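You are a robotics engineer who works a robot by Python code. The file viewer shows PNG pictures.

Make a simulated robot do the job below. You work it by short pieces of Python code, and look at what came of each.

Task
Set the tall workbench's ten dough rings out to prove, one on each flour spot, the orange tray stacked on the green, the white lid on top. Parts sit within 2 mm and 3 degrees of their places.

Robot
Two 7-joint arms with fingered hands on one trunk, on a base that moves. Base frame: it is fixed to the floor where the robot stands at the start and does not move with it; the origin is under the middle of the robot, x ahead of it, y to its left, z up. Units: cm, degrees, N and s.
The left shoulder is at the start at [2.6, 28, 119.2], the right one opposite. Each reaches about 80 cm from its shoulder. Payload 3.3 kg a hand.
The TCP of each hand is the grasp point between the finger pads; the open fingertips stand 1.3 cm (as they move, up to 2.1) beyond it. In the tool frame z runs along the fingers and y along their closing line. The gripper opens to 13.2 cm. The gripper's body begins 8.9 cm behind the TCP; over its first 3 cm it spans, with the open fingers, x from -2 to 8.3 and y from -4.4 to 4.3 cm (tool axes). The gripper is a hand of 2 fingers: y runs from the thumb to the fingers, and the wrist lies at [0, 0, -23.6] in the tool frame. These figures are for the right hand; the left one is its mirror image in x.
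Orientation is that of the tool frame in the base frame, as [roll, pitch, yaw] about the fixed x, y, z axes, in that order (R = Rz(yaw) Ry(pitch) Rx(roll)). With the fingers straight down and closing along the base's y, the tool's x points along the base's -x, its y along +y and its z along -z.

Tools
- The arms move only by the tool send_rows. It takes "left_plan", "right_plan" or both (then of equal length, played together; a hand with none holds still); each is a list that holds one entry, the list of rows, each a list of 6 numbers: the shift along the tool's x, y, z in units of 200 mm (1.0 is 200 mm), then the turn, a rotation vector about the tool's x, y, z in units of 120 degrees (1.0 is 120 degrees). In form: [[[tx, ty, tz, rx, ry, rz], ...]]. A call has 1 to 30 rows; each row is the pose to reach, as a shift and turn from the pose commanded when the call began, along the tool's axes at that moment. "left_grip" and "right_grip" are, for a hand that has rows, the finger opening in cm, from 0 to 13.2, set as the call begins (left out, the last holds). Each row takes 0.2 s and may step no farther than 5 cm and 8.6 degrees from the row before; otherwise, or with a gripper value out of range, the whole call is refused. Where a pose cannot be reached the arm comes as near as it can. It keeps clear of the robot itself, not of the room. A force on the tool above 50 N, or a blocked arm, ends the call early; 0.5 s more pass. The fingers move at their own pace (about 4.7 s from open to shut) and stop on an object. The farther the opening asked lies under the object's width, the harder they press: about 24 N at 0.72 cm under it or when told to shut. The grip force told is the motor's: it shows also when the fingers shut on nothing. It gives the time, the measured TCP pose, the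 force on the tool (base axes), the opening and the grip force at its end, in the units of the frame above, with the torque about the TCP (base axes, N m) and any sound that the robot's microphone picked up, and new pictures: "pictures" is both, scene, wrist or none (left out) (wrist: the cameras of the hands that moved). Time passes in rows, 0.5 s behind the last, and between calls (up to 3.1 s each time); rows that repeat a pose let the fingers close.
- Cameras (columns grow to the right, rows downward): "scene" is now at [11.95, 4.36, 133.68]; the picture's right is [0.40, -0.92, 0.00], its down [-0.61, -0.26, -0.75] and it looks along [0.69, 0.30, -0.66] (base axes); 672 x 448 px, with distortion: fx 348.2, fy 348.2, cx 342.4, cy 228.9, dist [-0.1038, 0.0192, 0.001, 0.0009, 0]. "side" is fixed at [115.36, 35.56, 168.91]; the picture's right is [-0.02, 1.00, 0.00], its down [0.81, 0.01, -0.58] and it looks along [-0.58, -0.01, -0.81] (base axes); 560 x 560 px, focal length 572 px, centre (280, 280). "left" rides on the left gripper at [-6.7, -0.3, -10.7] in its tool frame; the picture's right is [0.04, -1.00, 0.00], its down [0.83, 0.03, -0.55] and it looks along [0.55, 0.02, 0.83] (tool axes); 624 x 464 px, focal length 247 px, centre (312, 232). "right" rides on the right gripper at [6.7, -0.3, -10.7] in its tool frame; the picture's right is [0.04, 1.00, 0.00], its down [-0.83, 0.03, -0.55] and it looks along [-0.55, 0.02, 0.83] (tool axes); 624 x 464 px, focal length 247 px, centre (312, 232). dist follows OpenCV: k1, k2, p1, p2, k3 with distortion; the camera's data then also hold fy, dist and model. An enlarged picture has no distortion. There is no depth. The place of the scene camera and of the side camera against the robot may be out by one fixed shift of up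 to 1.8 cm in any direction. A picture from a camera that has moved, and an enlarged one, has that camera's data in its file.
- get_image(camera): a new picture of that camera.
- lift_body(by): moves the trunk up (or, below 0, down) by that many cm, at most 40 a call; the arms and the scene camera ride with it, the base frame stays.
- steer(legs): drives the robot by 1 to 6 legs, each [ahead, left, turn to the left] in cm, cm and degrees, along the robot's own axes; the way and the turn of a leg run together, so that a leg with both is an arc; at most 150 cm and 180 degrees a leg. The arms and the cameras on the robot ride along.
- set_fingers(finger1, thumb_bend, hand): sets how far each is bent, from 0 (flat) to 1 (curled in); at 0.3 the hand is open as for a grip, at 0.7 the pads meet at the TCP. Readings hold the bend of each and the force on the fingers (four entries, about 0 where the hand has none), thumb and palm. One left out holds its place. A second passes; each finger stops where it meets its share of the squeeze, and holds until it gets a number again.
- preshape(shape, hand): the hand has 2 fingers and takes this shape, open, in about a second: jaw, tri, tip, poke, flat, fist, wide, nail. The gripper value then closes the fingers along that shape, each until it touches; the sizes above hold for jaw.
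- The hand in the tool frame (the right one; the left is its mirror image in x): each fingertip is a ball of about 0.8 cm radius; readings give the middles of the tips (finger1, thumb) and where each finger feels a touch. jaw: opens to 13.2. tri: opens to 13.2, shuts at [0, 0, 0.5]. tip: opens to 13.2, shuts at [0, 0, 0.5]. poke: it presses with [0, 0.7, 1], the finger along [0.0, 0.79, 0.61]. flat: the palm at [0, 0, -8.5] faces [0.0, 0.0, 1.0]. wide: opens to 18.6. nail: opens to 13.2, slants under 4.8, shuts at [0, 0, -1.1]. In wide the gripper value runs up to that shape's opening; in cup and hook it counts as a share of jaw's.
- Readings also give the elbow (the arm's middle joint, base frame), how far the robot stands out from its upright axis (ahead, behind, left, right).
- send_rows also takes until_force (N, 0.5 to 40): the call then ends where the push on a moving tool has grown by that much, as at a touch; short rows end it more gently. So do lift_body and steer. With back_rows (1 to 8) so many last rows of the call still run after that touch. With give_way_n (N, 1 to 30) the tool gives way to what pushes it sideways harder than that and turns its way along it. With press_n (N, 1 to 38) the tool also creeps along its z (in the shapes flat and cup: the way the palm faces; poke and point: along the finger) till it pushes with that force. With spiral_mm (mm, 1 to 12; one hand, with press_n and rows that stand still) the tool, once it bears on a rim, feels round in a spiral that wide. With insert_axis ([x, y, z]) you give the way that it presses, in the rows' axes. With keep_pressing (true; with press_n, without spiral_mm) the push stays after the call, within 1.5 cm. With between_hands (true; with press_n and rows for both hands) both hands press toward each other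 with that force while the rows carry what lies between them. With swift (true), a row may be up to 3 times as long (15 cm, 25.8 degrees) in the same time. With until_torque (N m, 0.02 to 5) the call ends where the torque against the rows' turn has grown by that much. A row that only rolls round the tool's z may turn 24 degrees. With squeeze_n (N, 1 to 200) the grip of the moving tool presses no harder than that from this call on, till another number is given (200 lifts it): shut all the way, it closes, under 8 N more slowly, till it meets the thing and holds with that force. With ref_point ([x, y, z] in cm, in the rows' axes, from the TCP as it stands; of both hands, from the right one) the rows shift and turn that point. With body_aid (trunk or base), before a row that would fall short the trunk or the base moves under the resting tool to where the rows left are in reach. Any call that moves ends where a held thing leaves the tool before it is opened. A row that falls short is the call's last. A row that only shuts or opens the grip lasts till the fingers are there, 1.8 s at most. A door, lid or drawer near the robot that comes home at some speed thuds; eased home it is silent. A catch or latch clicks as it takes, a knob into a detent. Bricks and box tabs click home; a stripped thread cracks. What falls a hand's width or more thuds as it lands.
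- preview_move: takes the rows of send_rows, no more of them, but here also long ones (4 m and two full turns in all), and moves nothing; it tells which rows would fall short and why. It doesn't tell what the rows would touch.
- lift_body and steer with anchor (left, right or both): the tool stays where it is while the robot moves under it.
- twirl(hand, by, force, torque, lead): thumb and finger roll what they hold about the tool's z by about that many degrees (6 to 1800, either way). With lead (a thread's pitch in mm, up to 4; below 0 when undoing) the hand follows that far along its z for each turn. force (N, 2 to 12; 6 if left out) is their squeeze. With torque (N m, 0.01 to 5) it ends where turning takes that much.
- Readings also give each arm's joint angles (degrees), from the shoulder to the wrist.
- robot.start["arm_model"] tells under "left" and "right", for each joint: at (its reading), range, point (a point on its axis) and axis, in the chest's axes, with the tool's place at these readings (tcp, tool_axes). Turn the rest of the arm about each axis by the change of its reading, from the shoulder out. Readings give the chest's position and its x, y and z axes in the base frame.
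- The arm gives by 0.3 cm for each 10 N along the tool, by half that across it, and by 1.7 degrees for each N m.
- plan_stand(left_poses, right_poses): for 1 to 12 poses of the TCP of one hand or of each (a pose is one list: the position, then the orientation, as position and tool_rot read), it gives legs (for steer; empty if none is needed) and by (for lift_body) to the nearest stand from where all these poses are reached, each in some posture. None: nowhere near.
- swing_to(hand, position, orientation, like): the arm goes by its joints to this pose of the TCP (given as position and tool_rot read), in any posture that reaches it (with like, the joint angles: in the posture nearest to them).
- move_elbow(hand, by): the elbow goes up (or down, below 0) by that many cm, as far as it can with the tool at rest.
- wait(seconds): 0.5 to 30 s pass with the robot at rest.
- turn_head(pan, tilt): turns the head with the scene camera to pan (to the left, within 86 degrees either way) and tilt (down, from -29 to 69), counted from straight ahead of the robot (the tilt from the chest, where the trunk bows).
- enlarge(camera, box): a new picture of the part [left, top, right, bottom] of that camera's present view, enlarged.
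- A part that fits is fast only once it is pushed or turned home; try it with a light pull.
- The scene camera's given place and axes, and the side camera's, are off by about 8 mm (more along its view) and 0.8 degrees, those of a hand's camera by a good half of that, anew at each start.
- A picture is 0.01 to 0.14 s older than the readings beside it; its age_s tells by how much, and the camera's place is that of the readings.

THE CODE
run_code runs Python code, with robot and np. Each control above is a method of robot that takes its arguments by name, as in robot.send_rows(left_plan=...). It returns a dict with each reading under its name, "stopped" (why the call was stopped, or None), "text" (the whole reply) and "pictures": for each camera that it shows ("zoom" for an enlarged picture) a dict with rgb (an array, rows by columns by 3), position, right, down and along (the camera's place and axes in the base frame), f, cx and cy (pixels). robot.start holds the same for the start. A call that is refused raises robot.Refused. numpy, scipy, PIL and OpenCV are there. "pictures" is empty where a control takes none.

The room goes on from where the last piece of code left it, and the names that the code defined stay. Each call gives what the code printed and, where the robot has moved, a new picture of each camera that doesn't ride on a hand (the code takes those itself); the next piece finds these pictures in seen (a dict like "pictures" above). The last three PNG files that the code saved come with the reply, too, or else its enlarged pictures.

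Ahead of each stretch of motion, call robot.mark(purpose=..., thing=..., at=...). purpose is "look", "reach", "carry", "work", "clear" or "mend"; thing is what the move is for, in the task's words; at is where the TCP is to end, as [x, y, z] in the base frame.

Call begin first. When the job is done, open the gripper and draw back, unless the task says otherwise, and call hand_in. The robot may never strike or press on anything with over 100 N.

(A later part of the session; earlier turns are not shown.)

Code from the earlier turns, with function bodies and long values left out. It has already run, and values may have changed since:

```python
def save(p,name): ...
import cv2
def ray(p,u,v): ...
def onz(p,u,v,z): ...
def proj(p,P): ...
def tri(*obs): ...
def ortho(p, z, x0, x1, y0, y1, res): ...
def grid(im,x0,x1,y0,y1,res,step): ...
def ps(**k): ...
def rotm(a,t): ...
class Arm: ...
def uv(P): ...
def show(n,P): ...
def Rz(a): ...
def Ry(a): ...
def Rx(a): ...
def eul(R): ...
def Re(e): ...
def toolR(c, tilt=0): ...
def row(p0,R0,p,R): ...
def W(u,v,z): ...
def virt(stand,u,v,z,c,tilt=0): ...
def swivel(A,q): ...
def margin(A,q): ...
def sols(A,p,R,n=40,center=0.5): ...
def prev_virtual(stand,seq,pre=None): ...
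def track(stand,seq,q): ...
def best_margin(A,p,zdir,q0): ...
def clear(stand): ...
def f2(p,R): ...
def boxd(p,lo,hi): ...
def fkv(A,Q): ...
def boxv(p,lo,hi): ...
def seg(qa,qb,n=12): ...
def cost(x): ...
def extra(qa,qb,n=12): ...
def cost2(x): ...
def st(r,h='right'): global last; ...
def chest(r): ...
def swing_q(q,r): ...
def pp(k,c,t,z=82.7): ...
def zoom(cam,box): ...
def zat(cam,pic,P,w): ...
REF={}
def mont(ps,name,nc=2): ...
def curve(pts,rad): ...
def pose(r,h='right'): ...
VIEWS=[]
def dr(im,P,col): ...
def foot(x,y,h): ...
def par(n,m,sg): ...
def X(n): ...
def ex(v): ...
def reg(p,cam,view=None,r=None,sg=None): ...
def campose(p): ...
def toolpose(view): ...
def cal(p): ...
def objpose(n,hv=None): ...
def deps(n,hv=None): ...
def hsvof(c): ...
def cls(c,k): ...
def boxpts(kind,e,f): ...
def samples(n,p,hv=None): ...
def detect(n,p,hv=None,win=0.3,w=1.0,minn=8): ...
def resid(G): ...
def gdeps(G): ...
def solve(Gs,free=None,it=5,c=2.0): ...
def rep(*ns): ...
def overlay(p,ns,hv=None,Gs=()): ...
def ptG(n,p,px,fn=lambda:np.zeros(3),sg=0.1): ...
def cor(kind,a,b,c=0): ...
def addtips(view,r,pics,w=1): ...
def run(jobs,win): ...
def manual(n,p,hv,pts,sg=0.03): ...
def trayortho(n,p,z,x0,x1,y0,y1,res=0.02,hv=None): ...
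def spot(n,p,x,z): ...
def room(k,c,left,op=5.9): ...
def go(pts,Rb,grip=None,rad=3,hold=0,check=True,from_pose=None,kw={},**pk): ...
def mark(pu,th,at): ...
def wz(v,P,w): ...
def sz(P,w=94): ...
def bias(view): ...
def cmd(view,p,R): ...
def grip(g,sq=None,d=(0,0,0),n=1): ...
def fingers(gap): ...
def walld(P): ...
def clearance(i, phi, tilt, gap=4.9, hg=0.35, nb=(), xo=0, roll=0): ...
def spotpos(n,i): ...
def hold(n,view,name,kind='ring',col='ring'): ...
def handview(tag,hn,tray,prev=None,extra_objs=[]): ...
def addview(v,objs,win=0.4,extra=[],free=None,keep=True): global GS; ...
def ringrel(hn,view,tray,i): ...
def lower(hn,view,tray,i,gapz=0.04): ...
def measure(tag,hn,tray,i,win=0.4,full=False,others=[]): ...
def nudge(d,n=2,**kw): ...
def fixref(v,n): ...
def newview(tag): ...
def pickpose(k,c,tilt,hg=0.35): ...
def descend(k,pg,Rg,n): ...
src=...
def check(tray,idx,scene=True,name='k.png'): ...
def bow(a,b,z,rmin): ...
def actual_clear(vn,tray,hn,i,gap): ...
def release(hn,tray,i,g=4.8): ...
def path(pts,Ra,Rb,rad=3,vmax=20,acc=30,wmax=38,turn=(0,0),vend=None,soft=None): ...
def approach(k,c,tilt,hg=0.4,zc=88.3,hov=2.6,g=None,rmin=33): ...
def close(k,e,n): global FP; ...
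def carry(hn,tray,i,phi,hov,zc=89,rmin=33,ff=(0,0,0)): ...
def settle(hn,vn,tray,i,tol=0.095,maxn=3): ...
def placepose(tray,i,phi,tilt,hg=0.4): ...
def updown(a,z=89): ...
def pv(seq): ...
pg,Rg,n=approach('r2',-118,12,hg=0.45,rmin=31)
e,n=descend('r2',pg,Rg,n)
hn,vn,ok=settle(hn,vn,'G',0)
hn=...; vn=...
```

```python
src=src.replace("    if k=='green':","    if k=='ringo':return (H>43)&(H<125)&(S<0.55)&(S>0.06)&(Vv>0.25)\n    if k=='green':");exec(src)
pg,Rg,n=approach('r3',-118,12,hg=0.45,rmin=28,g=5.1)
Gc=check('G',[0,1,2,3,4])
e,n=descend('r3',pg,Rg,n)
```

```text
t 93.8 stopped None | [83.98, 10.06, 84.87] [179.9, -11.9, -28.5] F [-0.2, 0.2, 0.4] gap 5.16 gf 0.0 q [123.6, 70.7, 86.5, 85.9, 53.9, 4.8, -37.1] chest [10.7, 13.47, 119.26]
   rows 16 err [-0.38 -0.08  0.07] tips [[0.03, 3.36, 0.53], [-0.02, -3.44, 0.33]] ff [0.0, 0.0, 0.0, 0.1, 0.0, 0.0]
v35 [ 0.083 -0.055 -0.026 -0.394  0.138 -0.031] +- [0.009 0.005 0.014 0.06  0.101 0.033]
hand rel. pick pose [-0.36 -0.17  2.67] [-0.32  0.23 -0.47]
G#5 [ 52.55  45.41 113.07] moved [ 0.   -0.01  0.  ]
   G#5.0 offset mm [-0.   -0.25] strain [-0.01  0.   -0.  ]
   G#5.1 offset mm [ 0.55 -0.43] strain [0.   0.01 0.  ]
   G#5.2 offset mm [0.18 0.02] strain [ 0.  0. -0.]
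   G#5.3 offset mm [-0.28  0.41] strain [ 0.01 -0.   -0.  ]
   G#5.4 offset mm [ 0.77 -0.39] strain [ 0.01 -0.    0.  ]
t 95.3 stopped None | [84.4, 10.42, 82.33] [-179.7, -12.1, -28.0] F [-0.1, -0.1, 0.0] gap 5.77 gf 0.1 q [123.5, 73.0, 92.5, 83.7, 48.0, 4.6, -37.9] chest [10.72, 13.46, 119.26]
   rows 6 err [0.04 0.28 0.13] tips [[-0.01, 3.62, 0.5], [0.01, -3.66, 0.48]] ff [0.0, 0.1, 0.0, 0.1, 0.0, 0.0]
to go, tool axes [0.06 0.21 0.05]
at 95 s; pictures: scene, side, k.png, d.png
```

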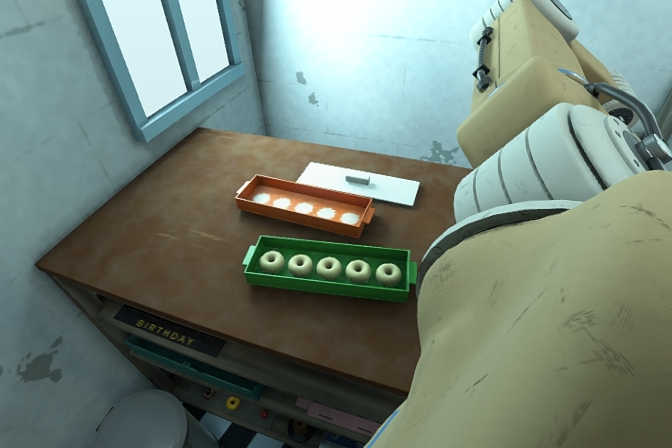

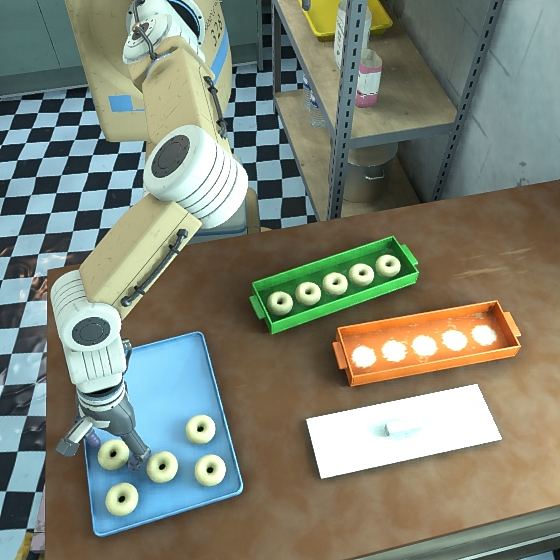

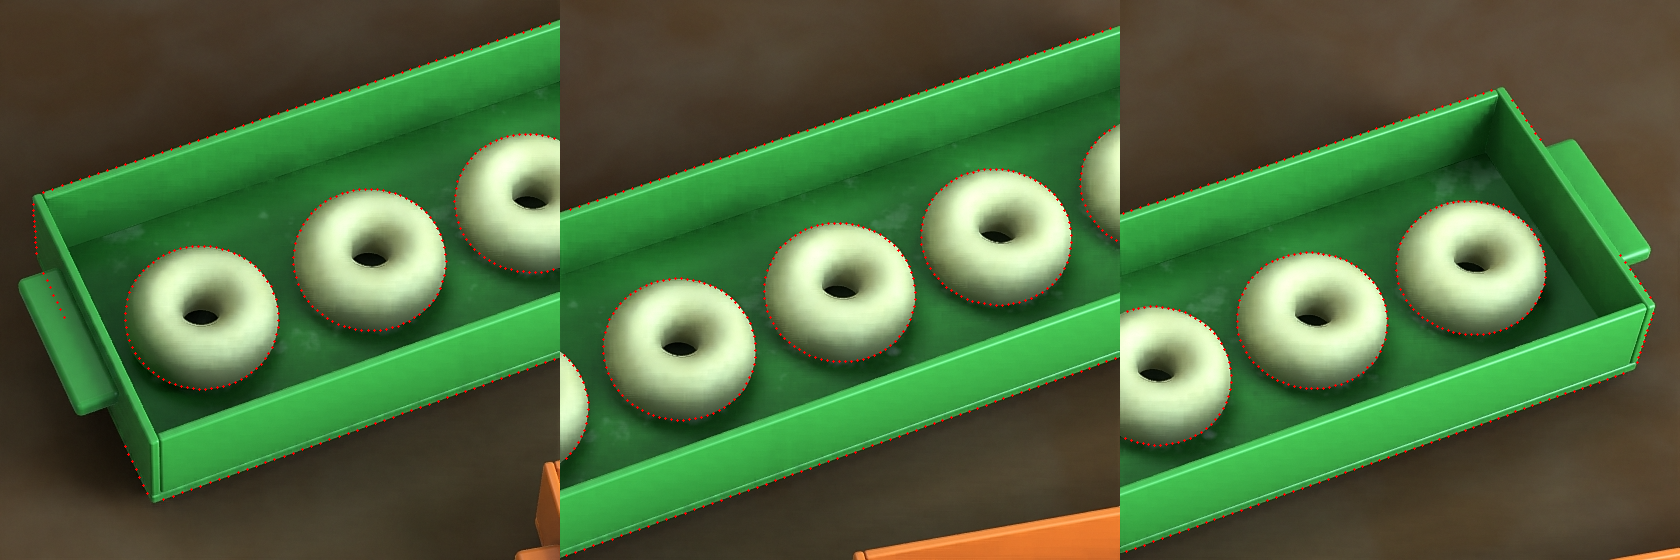

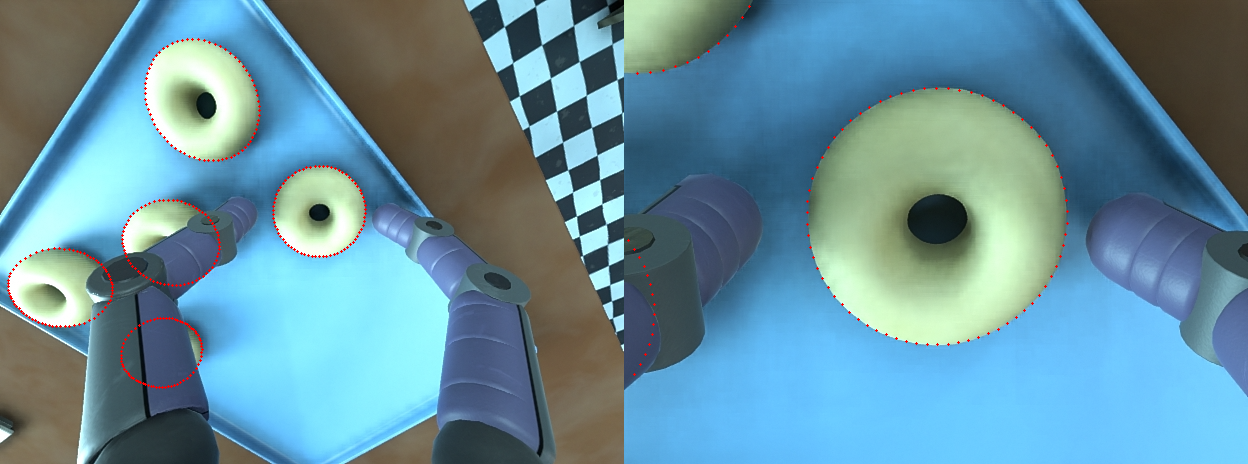

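```python
hn=close('r3',e*[1,0.8,0.5],n)
hn,vn=carry(hn,'O',0,-219,1.6)
print(actual_clear(vn,'O',hn,0,4.0),actual_clear(vn,'O',hn,0,4.8))
```

```text
t 96.4 stopped None | [84.35, 10.22, 82.13] [-179.7, -12.1, -28.0] F [0.3, -0.6, -0.3] gap 4.21 gf 3.0 q [123.5, 73.3, 92.4, 83.8, 48.2, 4.3, -38.1] chest [10.71, 13.46, 119.26]
   tips [[-0.03, 3.02, 0.52], [0.06, -2.75, 0.4]] ff [2.2, 0.0, 0.0, 0.0, 2.1, 0.1] bend [0.57, 0.58]
   touch [[0.07, 2.3, 0.47], [-0.16, -2.07, 0.37]]
t 100.7 stopped None | [67.12, 49.51, 84.55] [179.8, -11.7, -117.0] F [0.6, 0.6, 0.0] gap 4.06 gf 3.0 q [113.9, 35.0, 140.6, 69.8, 33.2, 47.5, 97.8] chest [10.63, 13.69, 119.07]
   rows 19 err [-0.04 -0.22  0.17] tips [[0.04, 2.85, 0.5], [0.0, -2.68, 0.43]] ff [1.5, 0.0, 0.0, 0.0, 1.5, 0.0]
v37 [-0.086 -0.092 -0.079  0.424  0.151 -0.301] +- [0.013 0.008 0.022 0.138 0.192 0.077]
h_r3@v37 [-0.048  0.084  0.877 -0.454  0.552  0.   ] +- [0.014 0.006 0.03  1.261 1.322 0.001]
e_h_r3@v37 [-0.028 -0.055 -0.043  0.011] +- [0.003 0.003 0.002 0.024]
ring rel. spot [-0.19  0.19  1.86]
[0.46 0.16] [0.29 0.  ]
at 101 s; pictures: scene, side, m.png
```

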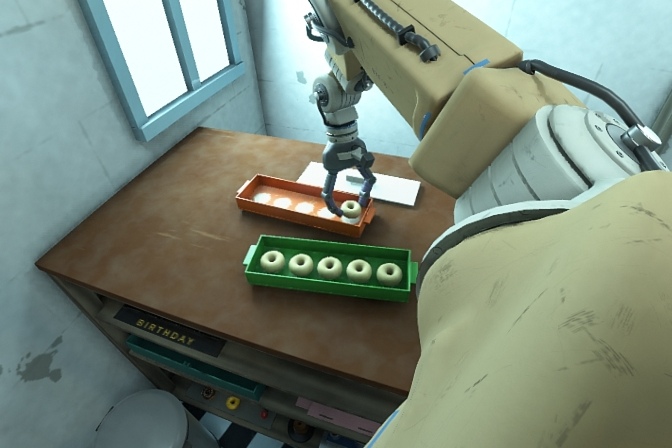

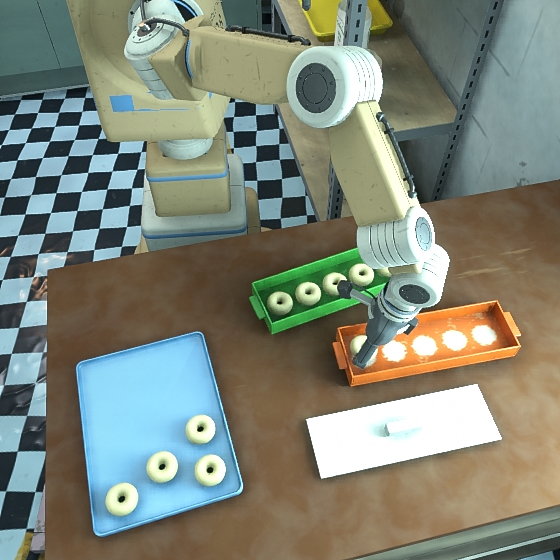

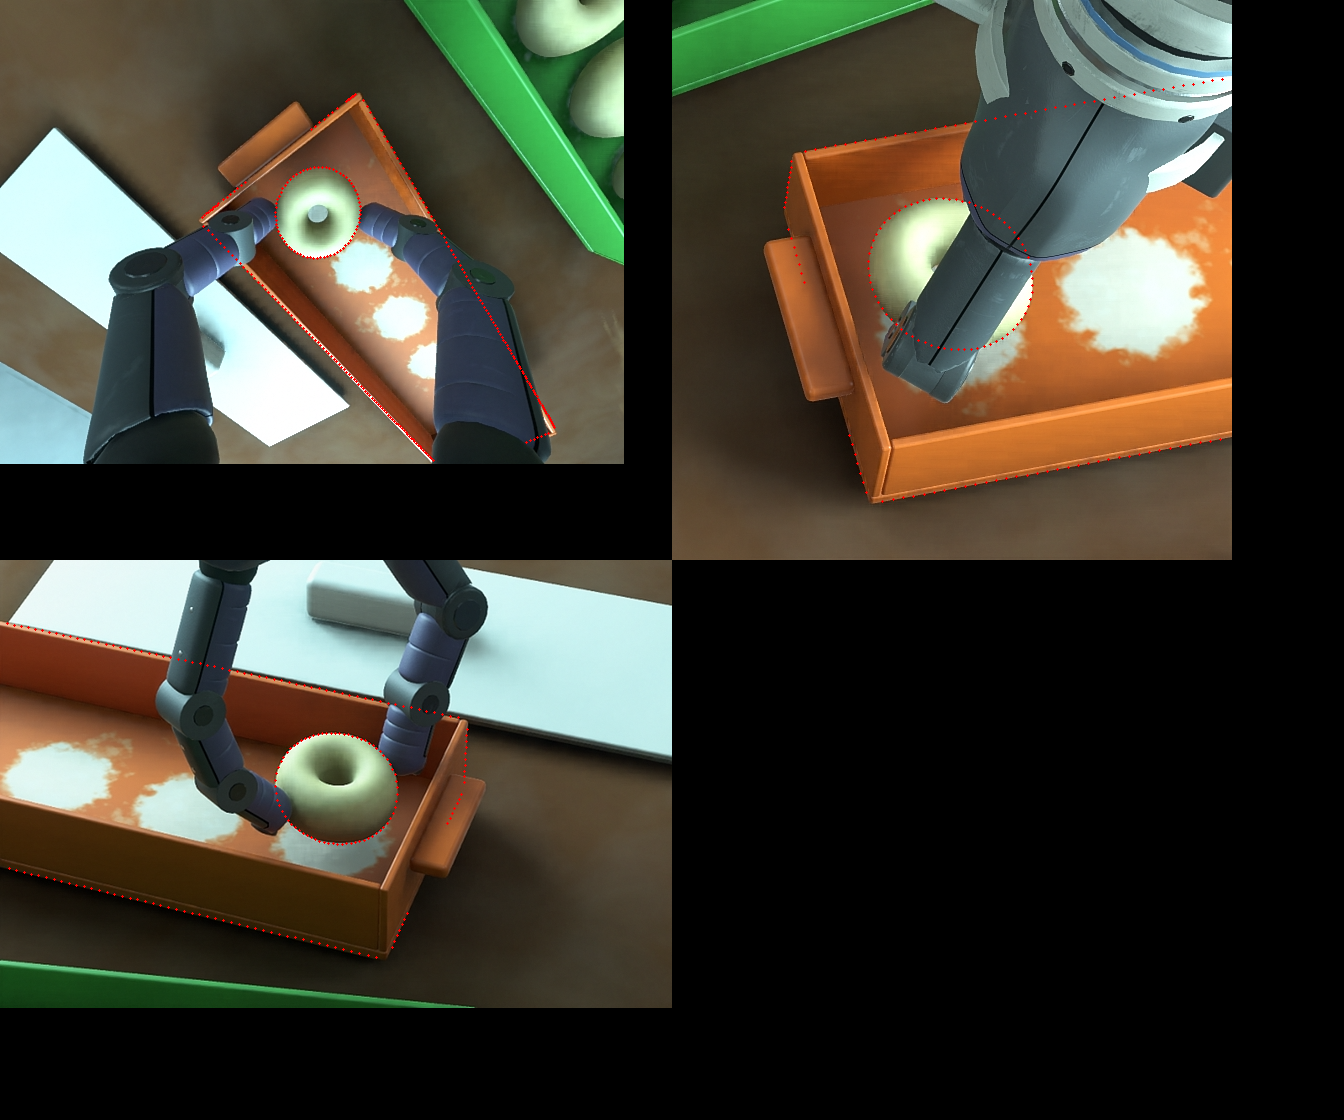

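```python
src=src.replace("|((S>0.6)&(Vv>0.55)))","|((S>0.6)&(Vv>0.55))|((S>0.55)&(Vv>0.2)&(c[...,1]<0.63*c[...,0])))");exec(src)
_measure=measure
ANCH=['G','L']
def measure(tag,hn,tray,i,**k):return _measure(tag,hn,tray,i,others=ANCH,**k)
hn,vn=measure('hover',hn,'O',0)
hn,vn,ok=settle(hn,vn,'O',0,tol=0.085)
if ok:hn,vn=release(hn,'O',0,4.8)
```

```text
v38 [-0.078 -0.068 -0.12  -0.004  0.152  0.049] +- [0.008 0.007 0.008 0.064 0.052 0.043]
h_r3@v38 [-0.025  0.081  0.827 -0.939  0.404  0.   ] +- [0.009 0.006 0.02  1.195 1.344 0.001]
e_h_r3@v38 [-0.029 -0.059 -0.044  0.024] +- [0.003 0.003 0.002 0.023]
ring rel. spot [-0.19  0.19  1.86]
rel [-0.19  0.19  1.86] move [ 0.14  0.23 -1.78]
t 101.9 stopped None | [67.26, 49.81, 82.76] [179.8, -11.8, -116.9] F [-0.3, 1.6, -1.5] gap 4.06 gf 2.8 q [106.9, 34.8, 137.8, 64.0, 44.0, 44.8, 106.1] chest [10.66, 13.63, 119.13]
   rows 5 err [-0.    0.07 -0.01] tips [[0.04, 2.85, 0.5], [0.0, -2.68, 0.43]] ff [1.5, 0.0, 0.0, 0.1, 1.5, 0.0]
v39 [ 0.006 -0.077 -0.087 -0.149  0.052  0.205] +- [0.006 0.009 0.007 0.063 0.044 0.036]
h_r3@v39 [-0.135  0.099  0.756 -4.982 -2.975 -0.   ] +- [0.01  0.006 0.023 1.19  1.526 0.001]
e_h_r3@v39 [-0.087 -0.074 -0.034 -0.002] +- [0.005 0.003 0.002 0.025]
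ring rel. spot [ 0.08 -0.07  0.16]
t 102.5 stopped None | [67.37, 49.74, 82.79] [179.8, -11.8, -116.9] F [0.1, -0.3, -0.3] gap 4.06 gf 3.0 q [106.8, 34.9, 137.9, 64.1, 43.9, 44.6, 106.0] chest [10.66, 13.63, 119.13]
   tips [[0.04, 2.85, 0.5], [0.0, -2.68, 0.43]] ff [1.5, 0.1, 0.0, 0.1, 1.6, 0.1]
v40 [ 0.023 -0.051 -0.033 -0.145  0.085  0.119] +- [0.006 0.008 0.008 0.066 0.048 0.037]
h_r3@v40 [-0.176  0.113  0.652 -7.674 -6.247 -0.   ] +- [0.01  0.007 0.022 1.15  1.419 0.001]
e_h_r3@v40 [-0.121 -0.078 -0.039 -0.051] +- [0.004 0.003 0.002 0.024]
ring rel. spot [ 0.1  -0.09  0.22]
t 103.2 stopped None | [67.29, 49.64, 82.49] [179.8, -11.8, -116.9] F [-0.5, 0.3, 1.7] gap 4.09 gf 2.6 q [106.4, 34.9, 138.1, 64.0, 43.8, 44.4, 106.0] chest [10.64, 13.62, 119.13]
   tips [[0.04, 2.85, 0.5], [0.0, -2.68, 0.43]] ff [2.0, 0.0, 0.0, 0.0, 1.7, 0.0]
v41 [-0.028 -0.048 -0.118 -0.168  0.086  0.16 ] +- [0.006 0.009 0.008 0.067 0.047 0.037]
h_r3@v41 [-0.199  0.121  0.381 -8.243 -7.622 -0.   ] +- [0.01  0.007 0.023 1.101 1.467 0.001]
e_h_r3@v41 [-0.143 -0.079 -0.042 -0.083] +- [0.004 0.003 0.003 0.025]
ring rel. spot [ 0.12 -0.09  0.29]
t 103.8 stopped None | [67.2, 49.64, 82.46] [179.7, -11.8, -116.9] F [-0.3, 1.8, 4.7] gap 4.09 gf 2.9 q [106.3, 35.0, 138.0, 64.1, 43.9, 44.1, 105.8] chest [10.58, 13.67, 119.21]
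   tips [[0.04, 2.85, 0.5], [0.0, -2.68, 0.43]] ff [4.5, 0.0, 0.0, 0.0, 2.9, 0.0]
v42 [-0.079  0.013 -0.009 -0.255  0.168  0.263] +- [0.006 0.008 0.008 0.068 0.049 0.038]
h_r3@v42 [-0.184  0.125  0.255 -8.794 -8.369 -0.   ] +- [0.01  0.007 0.023 1.103 1.472 0.001]
e_h_r3@v42 [-0.148 -0.081 -0.044 -0.112] +- [0.005 0.003 0.003 0.025]
ring rel. spot [ 0.08 -0.07  0.37]
at 104 s; pictures: scene, side, m.png
```

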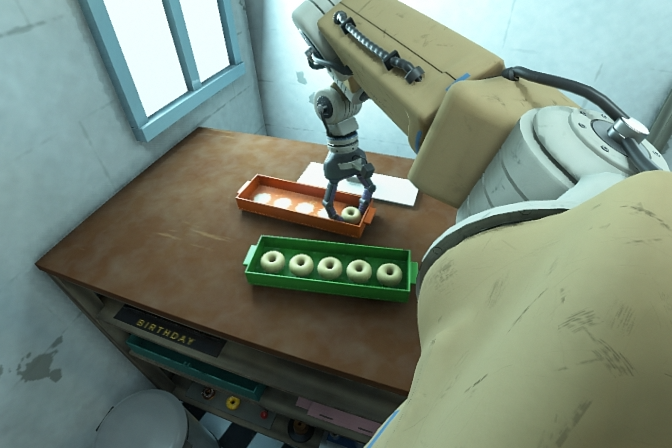

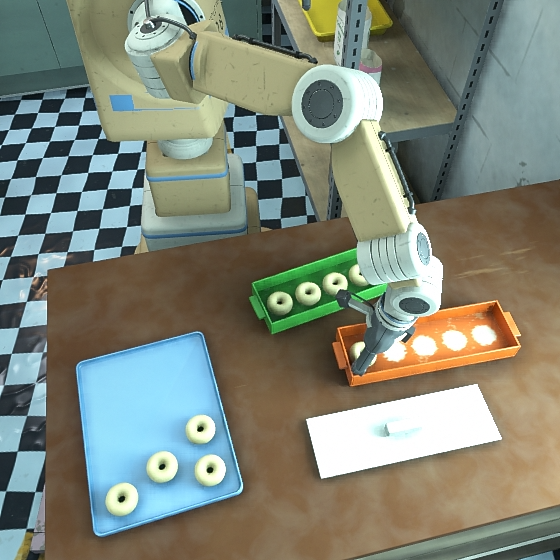

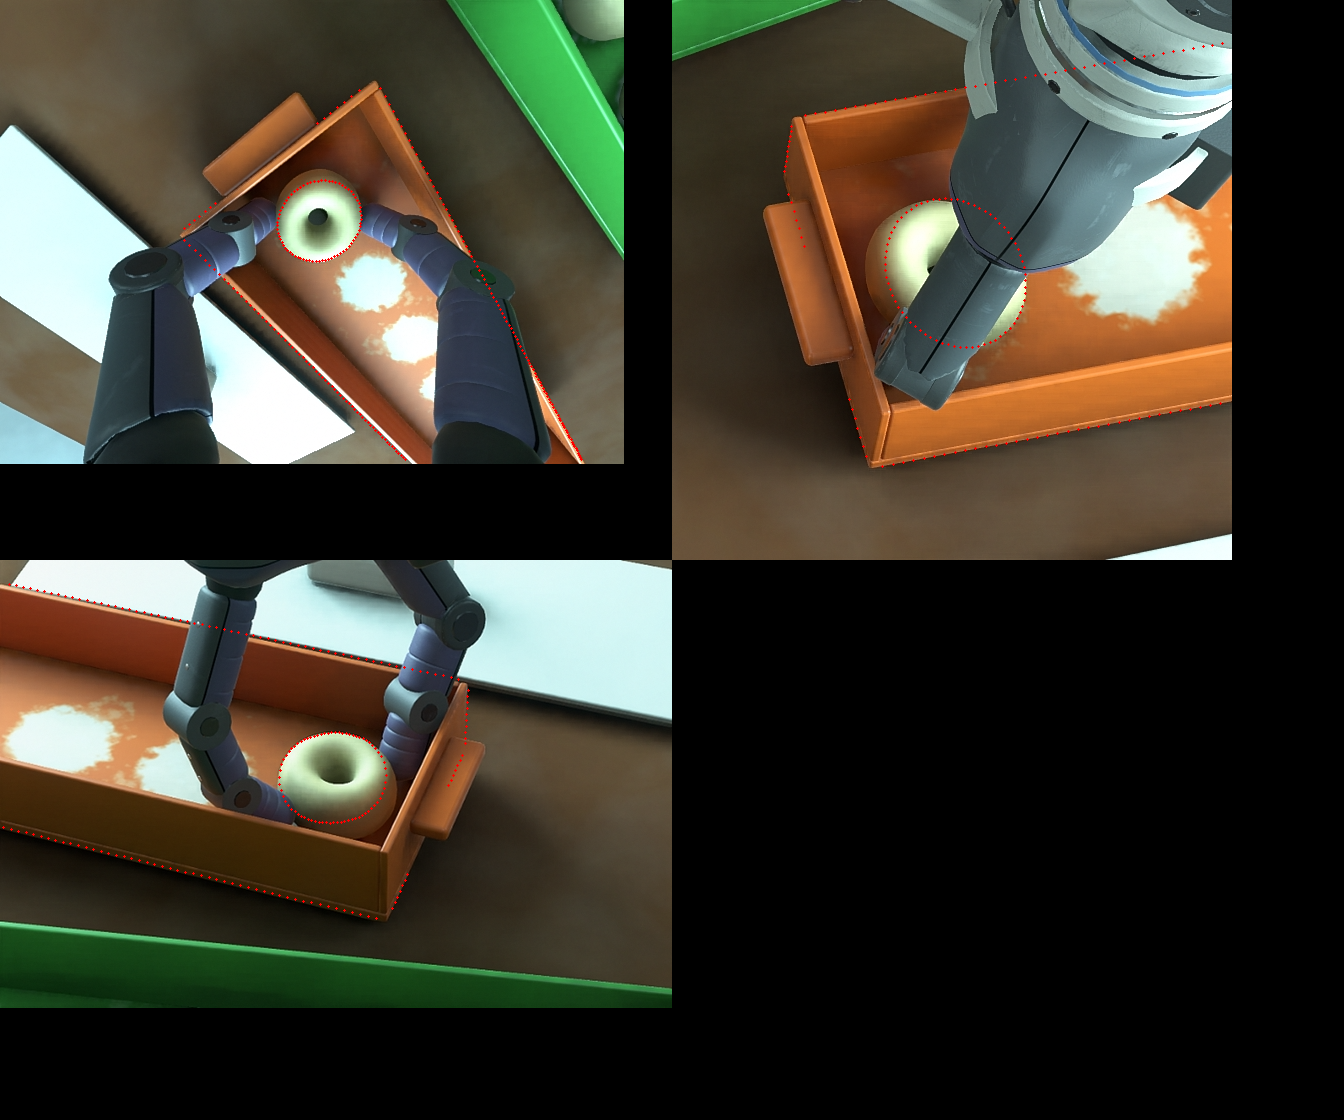

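```python
src=src.replace("    keep=[];so=[]\n","""    keep=[];so=[]
    sharp=OBJ[n]['col'] in('ringo','any')
    if sharp:
        lc=np.log(c+25);g1=gaussian_filter1d(lc,1.2,axis=1,order=1);g2=gaussian_filter1d(lc,6,axis=1,order=1);g=np.linalg.norm(g1-g2,axis=2)*250
        if OBJ[n]['col']=='ringo':m=~cls(c,'tip')&(c[...,1]>c[...,2]-3)
""")
src=src.replace("        js=[j for j in np.nonzero(m[i,:-1]&~m[i,1:])[0] if 6<=j<len(ss)-7 and m[i,j-4:j].all() and not m[i,j+1:j+6].any()]\n",
"""        if sharp:
            j=7+np.argmax((g[i]*np.exp(-0.5*(ss/wp)**2))[7:-7]);js=[j] if (OBJ[n]['col']=='any' or m[i,j-7:j-3].all()) else []
        else:js=[j for j in np.nonzero(m[i,:-1]&~m[i,1:])[0] if 6<=j<len(ss)-7 and m[i,j-4:j].all() and not m[i,j+1:j+6].any()]
""")
exec(src)
def refit(v,h0,tray,i,win=0.3):
    n=v['name'];h2=h0.split('@')[0]+'@'+n;par(h2,X(h0),[.1,.1,.2,2,2,1e-3]);par('e_'+h2,X('e_'+h0),0.02)
    Gn=addview(v,[tray,h2]+ANCH,win,extra=v['ex'],free={n,'vs_'+n,h2,'e_'+h2},keep=False)
    rep(h2,'e_'+h2);print('ring rel. spot',ringrel(h2,n,tray,i));return h2,n,Gn
for k in(39,40,41,42):hn,vn,Gn=refit(VIEWS[k],'h_r3@v38','O',0,0.3 if k<41 else 0.45)
v=VIEWS[42];print(last.get('right_touch'))
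mont([overlay(p,['O',hn],vn,Gn) for p in(v['pics'][1],v['pics'][2],v['ex'][0],v['ex'][1])],'m.png',2)
```

```text
h_r3@v39 [-0.03   0.077  0.854 -2.078  0.793  0.   ] +- [0.008 0.005 0.014 1.1   1.217 0.001]
e_h_r3@v39 [-0.027 -0.056 -0.044  0.024] +- [0.003 0.003 0.002 0.016]
ring rel. spot [-0.03 -0.01  0.06]
h_r3@v40 [-0.025  0.076  0.841 -2.484  0.546  0.   ] +- [0.008 0.005 0.015 1.122 1.234 0.001]
e_h_r3@v40 [-0.027 -0.056 -0.044  0.022] +- [0.003 0.003 0.002 0.016]
ring rel. spot [-0.08  0.   -0.02]
h_r3@v41 [-0.031  0.073  0.62  -2.451  1.037  0.   ] +- [0.008 0.005 0.014 1.123 1.24  0.001]
e_h_r3@v41 [-0.028 -0.057 -0.045  0.025] +- [0.003 0.003 0.002 0.016]
ring rel. spot [-0.09  0.01 -0.03]
h_r3@v42 [-0.024  0.078  0.528 -2.382  1.002  0.   ] +- [0.008 0.005 0.015 1.15  1.256 0.001]
e_h_r3@v42 [-0.028 -0.06  -0.045  0.029] +- [0.003 0.003 0.002 0.016]
ring rel. spot [-0.14  0.03 -0.04]
[[-0.24, 2.49, 1.04], [-0.25, -2.34, 0.82]]
at 104 s; pictures: m.png
```

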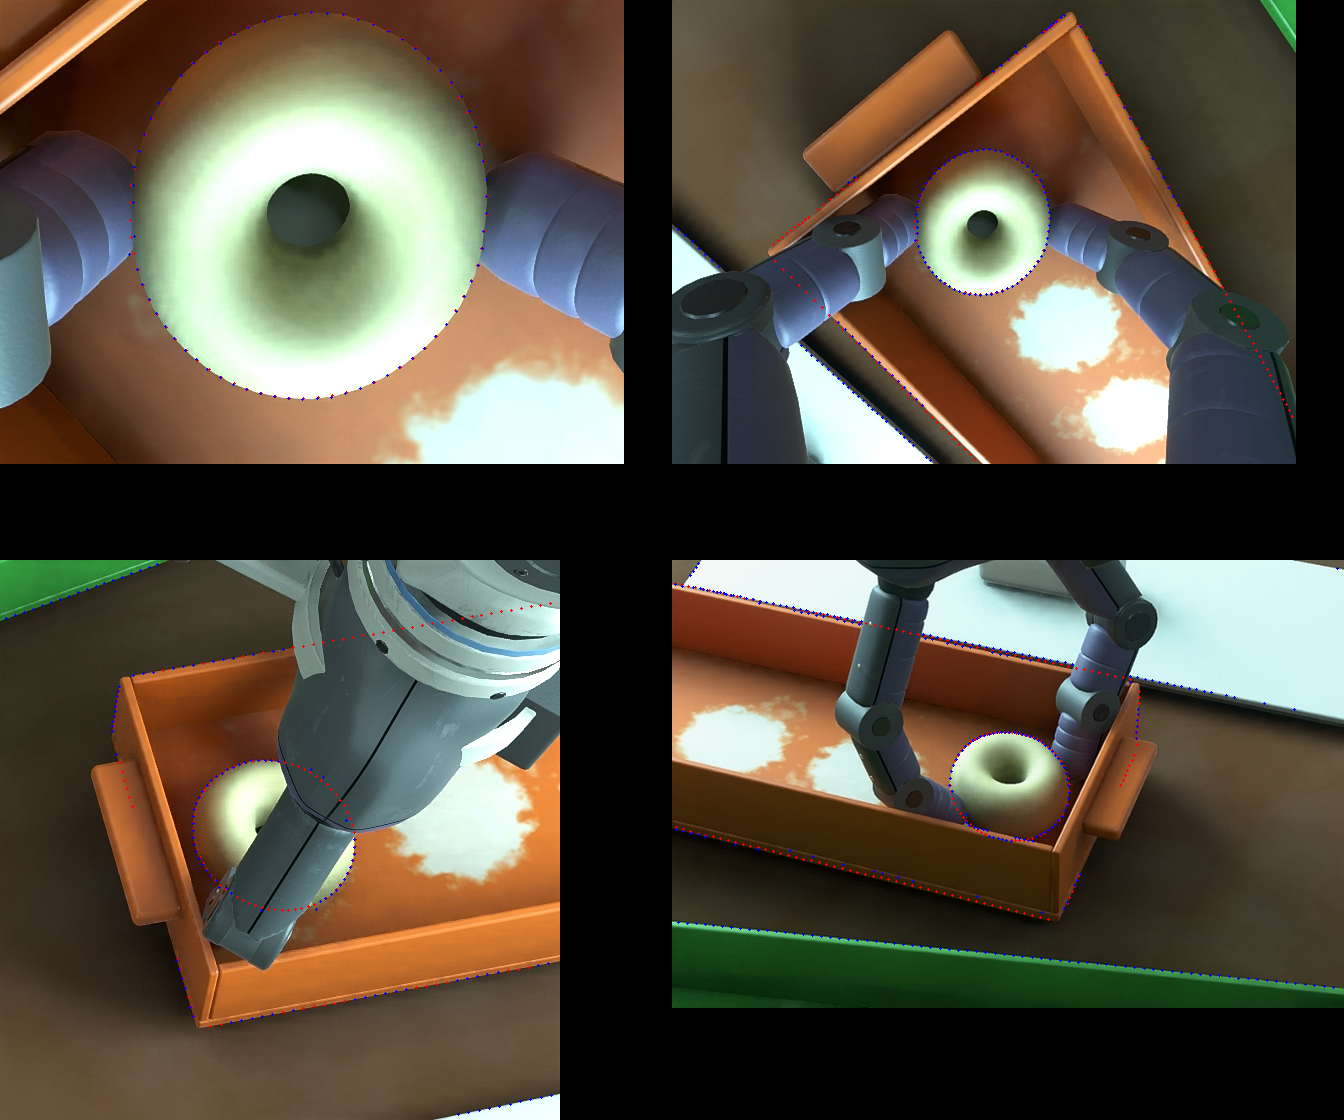

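```python
mark('mend','dough ring',pose(last)[0]+[0.1,0.3,0.3])
Rt=objpose('O')[1];R0=pose(last)[1]
rows=[list(np.r_[R0.T@Rt@np.array(d)/20,0,0,0]) for d in([0.08,-0.07,0.24],[0.2,-0.15,0.33],[0.27,-0.19,0.33])]
r=robot.send_rows(right_plan=[rows]);st(r);print(r['right_finger forces'])
hn,vn=measure('down',hn,'O',0,win=0.3)
```

```text
t 104.6 stopped None | [67.21, 49.65, 82.56] [179.8, -11.9, -117.0] F [0.4, 0.2, 0.0] gap 4.09 gf 2.8 q [106.5, 35.0, 138.1, 63.7, 43.8, 44.7, 106.0] chest [10.67, 13.62, 119.19]
[1.6, 0.0, 0.0, 0.0, 1.6, 0.1]
v43 [ 0.046 -0.015 -0.088 -0.183  0.136  0.191] +- [0.006 0.008 0.008 0.069 0.047 0.037]
h_r3@v43 [-0.024  0.072  0.588 -2.37   0.785  0.   ] +- [0.008 0.005 0.014 1.14  1.267 0.001]
e_h_r3@v43 [-0.029 -0.062 -0.046  0.036] +- [0.003 0.003 0.002 0.02 ]
ring rel. spot [-0.05 -0.1   0.06]
at 105 s; pictures: scene, side, m.png
```

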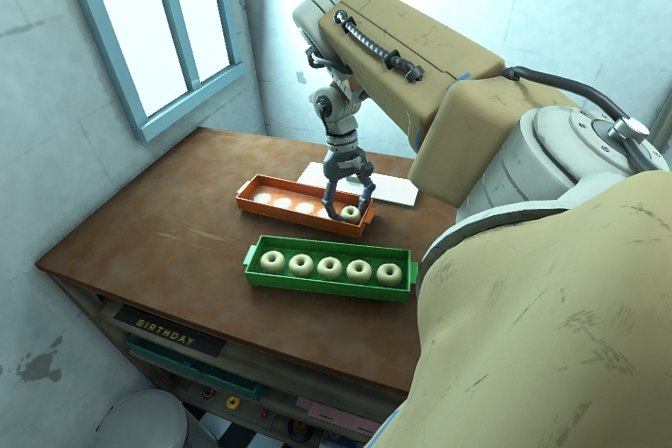

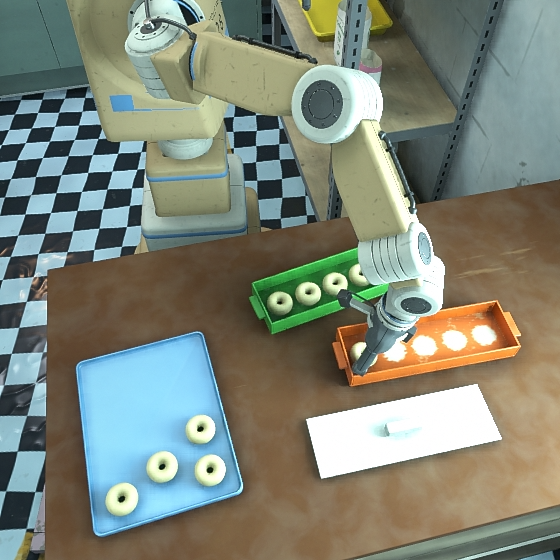

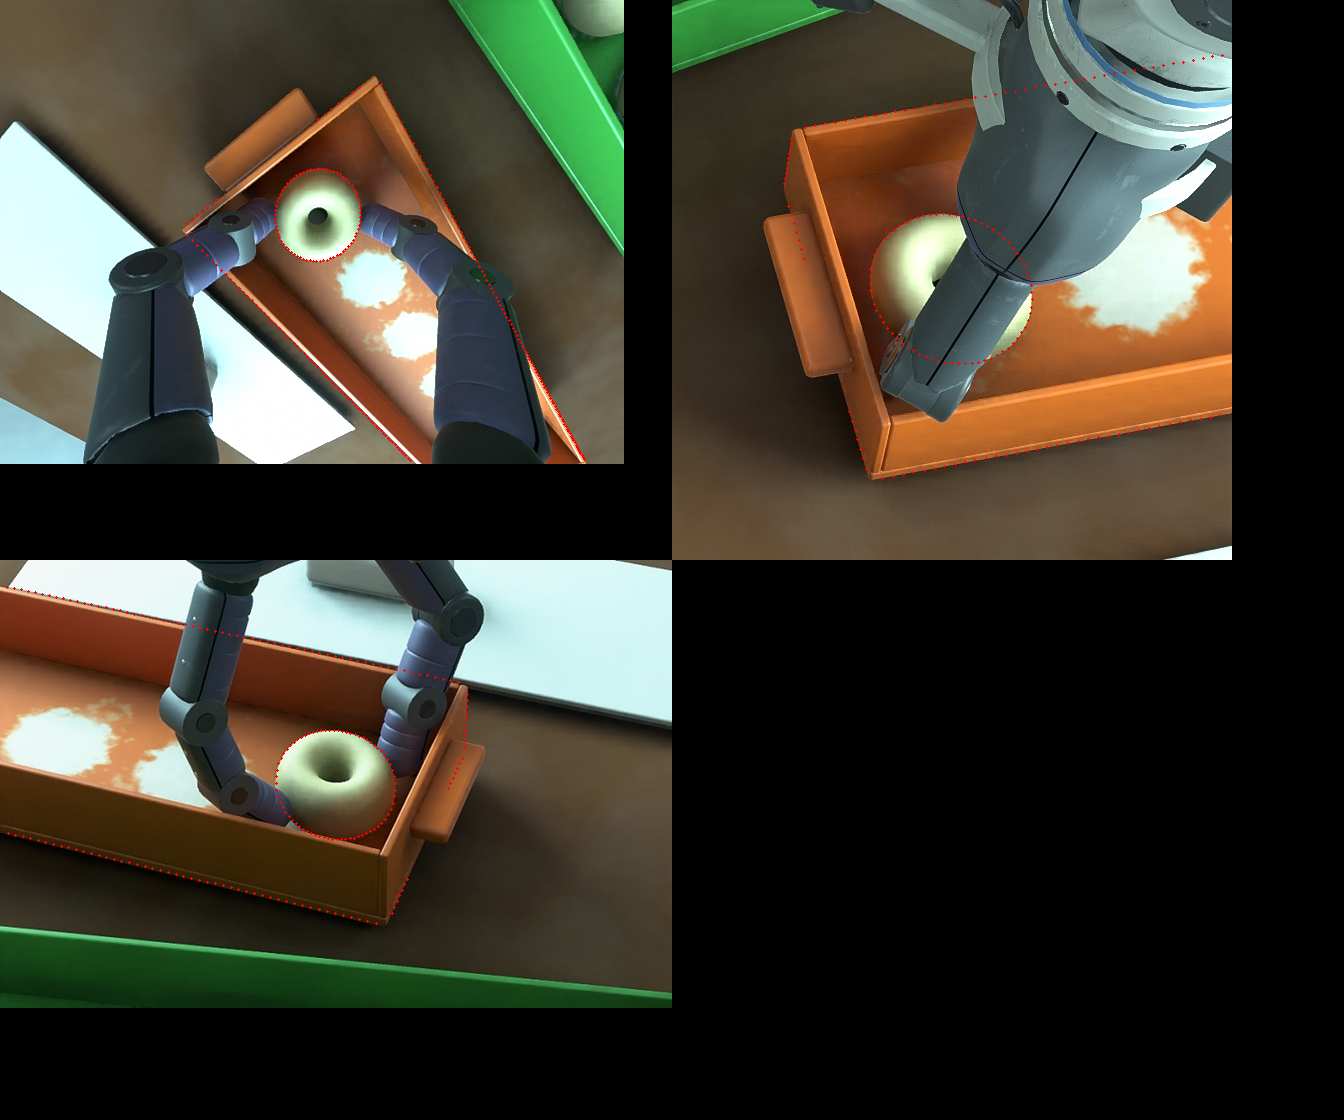

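```python
for n_,ks in(('G',['gR','gM','gL','s3gL','s3gR']),('O',['oR','oM','oL','s3oL','s3oR'])):
    for i in range(5):
        x0=(i-2)*5.52/14.633*X('tray')[0]
        print(n_,i,[(k,(10*(x[:2]-[x0,0])).round(1).tolist()) for k in ks for x in [spot(n_,REF[k],x0,-X('floor')[0])] if x is not None])
c=ringrel(hn,vn,'O',0)
r=nudge(-objpose('O')[1]@np.r_[0.9*(c[:2]-[0.02,0]),0.02],n=2)
hn,vn=measure('down',hn,'O',0,win=0.3)
```

```text
G 0 [('gR', [0.8, 1.0]), ('s3gR', [0.3, -1.6])]
G 1 [('gR', [0.6, 1.0]), ('gM', [0.6, 1.0]), ('s3gR', [0.2, -1.7])]
G 2 [('gM', [0.7, 1.1]), ('s3gL', [0.5, -1.8]), ('s3gR', [0.4, -1.7])]
G 3 [('gM', [0.7, 1.5]), ('gL', [0.7, 1.5]), ('s3gL', [0.6, -1.5])]
G 4 [('gL', [1.1, 1.5]), ('s3gL', [0.9, -1.4])]
O 0 [('oR', [1.2, 0.7]), ('s3oR', [1.4, -3.6])]
O 1 [('oR', [1.1, 1.2]), ('oM', [1.1, 1.2]), ('s3oL', [1.5, -2.9]), ('s3oR', [1.5, -3.1])]
O 2 [('oM', [0.6, 0.7]), ('s3oL', [1.1, -3.3]), ('s3oR', [1.1, -3.4])]
O 3 [('oM', [1.3, 1.3]), ('oL', [1.3, 1.3]), ('s3oL', [2.1, -2.2])]
O 4 [('oL', [0.9, 0.9]), ('s3oL', [1.3, -2.2])]
t 105.5 stopped None | [67.27, 49.96, 82.6] [179.7, -11.7, -117.0] F [-0.1, -0.1, 0.3] gap 4.09 gf 3.0 q [106.4, 35.1, 138.5, 63.3, 43.7, 45.0, 106.2] chest [10.67, 13.62, 119.19]
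   tips [[0.04, 2.85, 0.5], [0.0, -2.68, 0.43]] ff [1.7, 0.0, 0.0, 0.1, 1.5, 0.0]
v44 [-0.043 -0.039 -0.09  -0.217  0.154  0.14 ] +- [0.005 0.008 0.008 0.067 0.046 0.036]
h_r3@v44 [-0.025  0.072  0.596 -2.151  0.976  0.   ] +- [0.008 0.005 0.014 1.124 1.272 0.001]
e_h_r3@v44 [-0.029 -0.061 -0.045  0.038] +- [0.003 0.003 0.002 0.02 ]
ring rel. spot [ 0.14 -0.09  0.07]
at 105 s; pictures: scene, side, m.png
```

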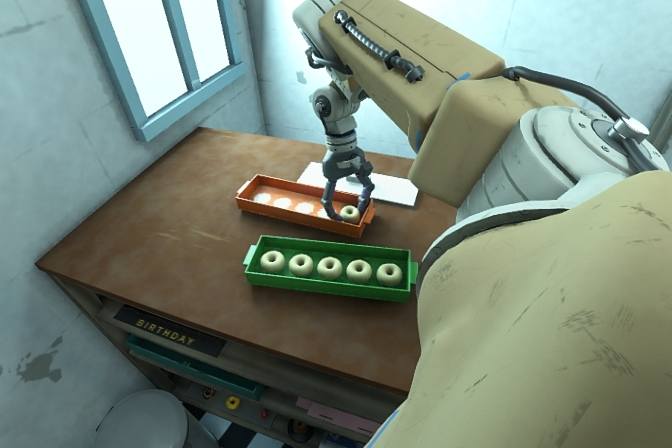

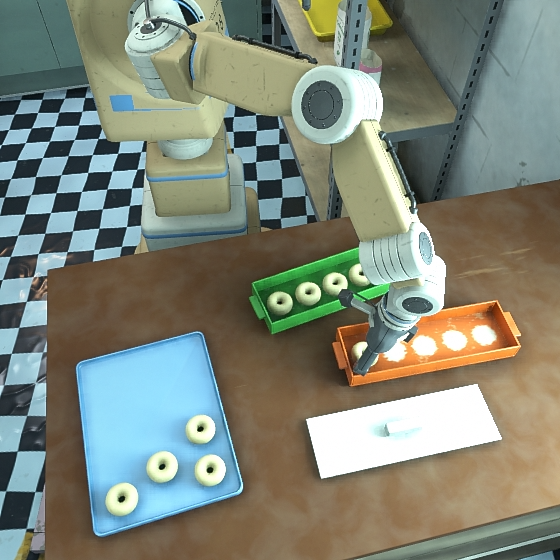

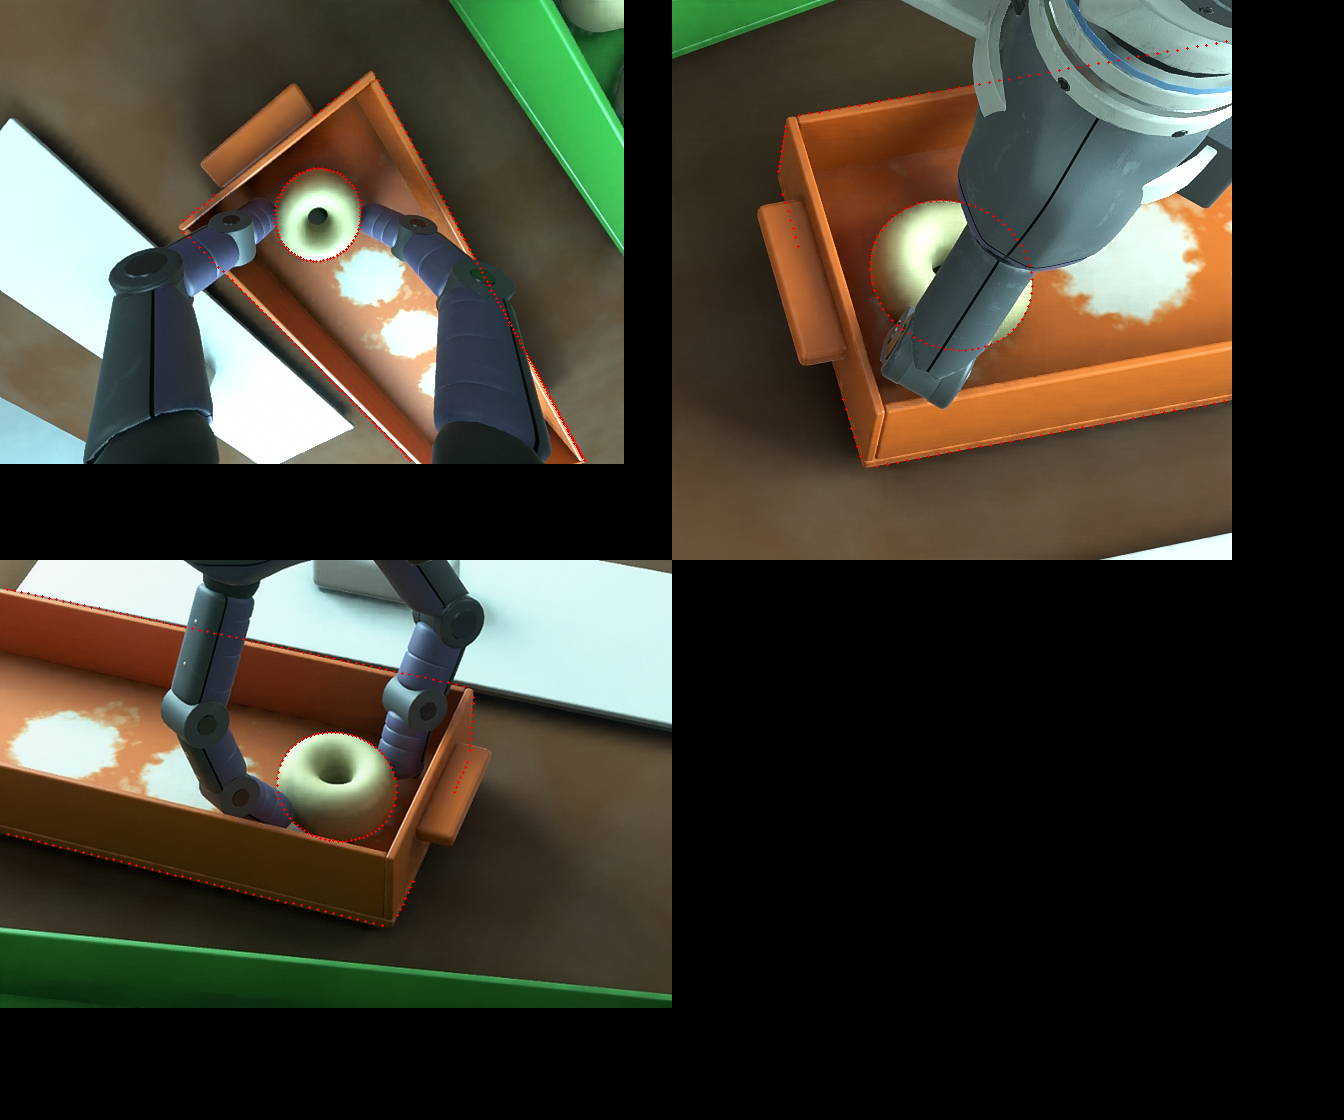

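```python
AIM=np.array([0.035,0.01,0])
for n_,ks in(('G',('gR','gL')),('O',('oR','oL'))):
    pass
ims=[]
for n_,k,sx in(('G','gR',-1),('G','gL',1),('O','oR',-1),('O','oL',1)):
    L_=X('tray')[0];im,Xg,Yg=trayortho(n_,REF[k],0,sx*L_-2,sx*L_+2,-5.5,5.5,0.0125);im=im.copy();cv2.line(im,(160,0),(160,60),(255,0,0),1);cv2.line(im,(160,820),(160,880),(255,0,0),1);ims.append(im)
mont(ims,'ends.png',4)
c=ringrel(hn,vn,'O',0)-AIM
r=nudge(-objpose('O')[1]@np.r_[0.8*c[0],c[1],0.02],n=2)
hn,vn=measure('down',hn,'O',0,win=0.3)
```

```text
t 105.9 stopped None | [67.28, 49.83, 82.49] [179.9, -11.8, -116.9] F [-0.3, 0.2, 0.3] gap 4.09 gf 3.1 q [106.3, 35.1, 138.5, 63.3, 43.7, 44.9, 106.2] chest [10.67, 13.62, 119.19]
   tips [[0.04, 2.85, 0.5], [0.0, -2.68, 0.43]] ff [1.7, 0.0, 0.0, 0.0, 1.6, 0.0]
v45 [ 0.053 -0.013 -0.098 -0.239  0.091  0.19 ] +- [0.006 0.008 0.008 0.068 0.047 0.037]
h_r3@v45 [-0.029  0.072  0.587 -2.791  0.907  0.   ] +- [0.008 0.005 0.015 1.158 1.278 0.001]
e_h_r3@v45 [-0.029 -0.06  -0.045  0.03 ] +- [0.003 0.003 0.002 0.02 ]
ring rel. spot [ 0.12 -0.07 -0.02]
at 106 s; pictures: scene, side, ends.png, m.png
```

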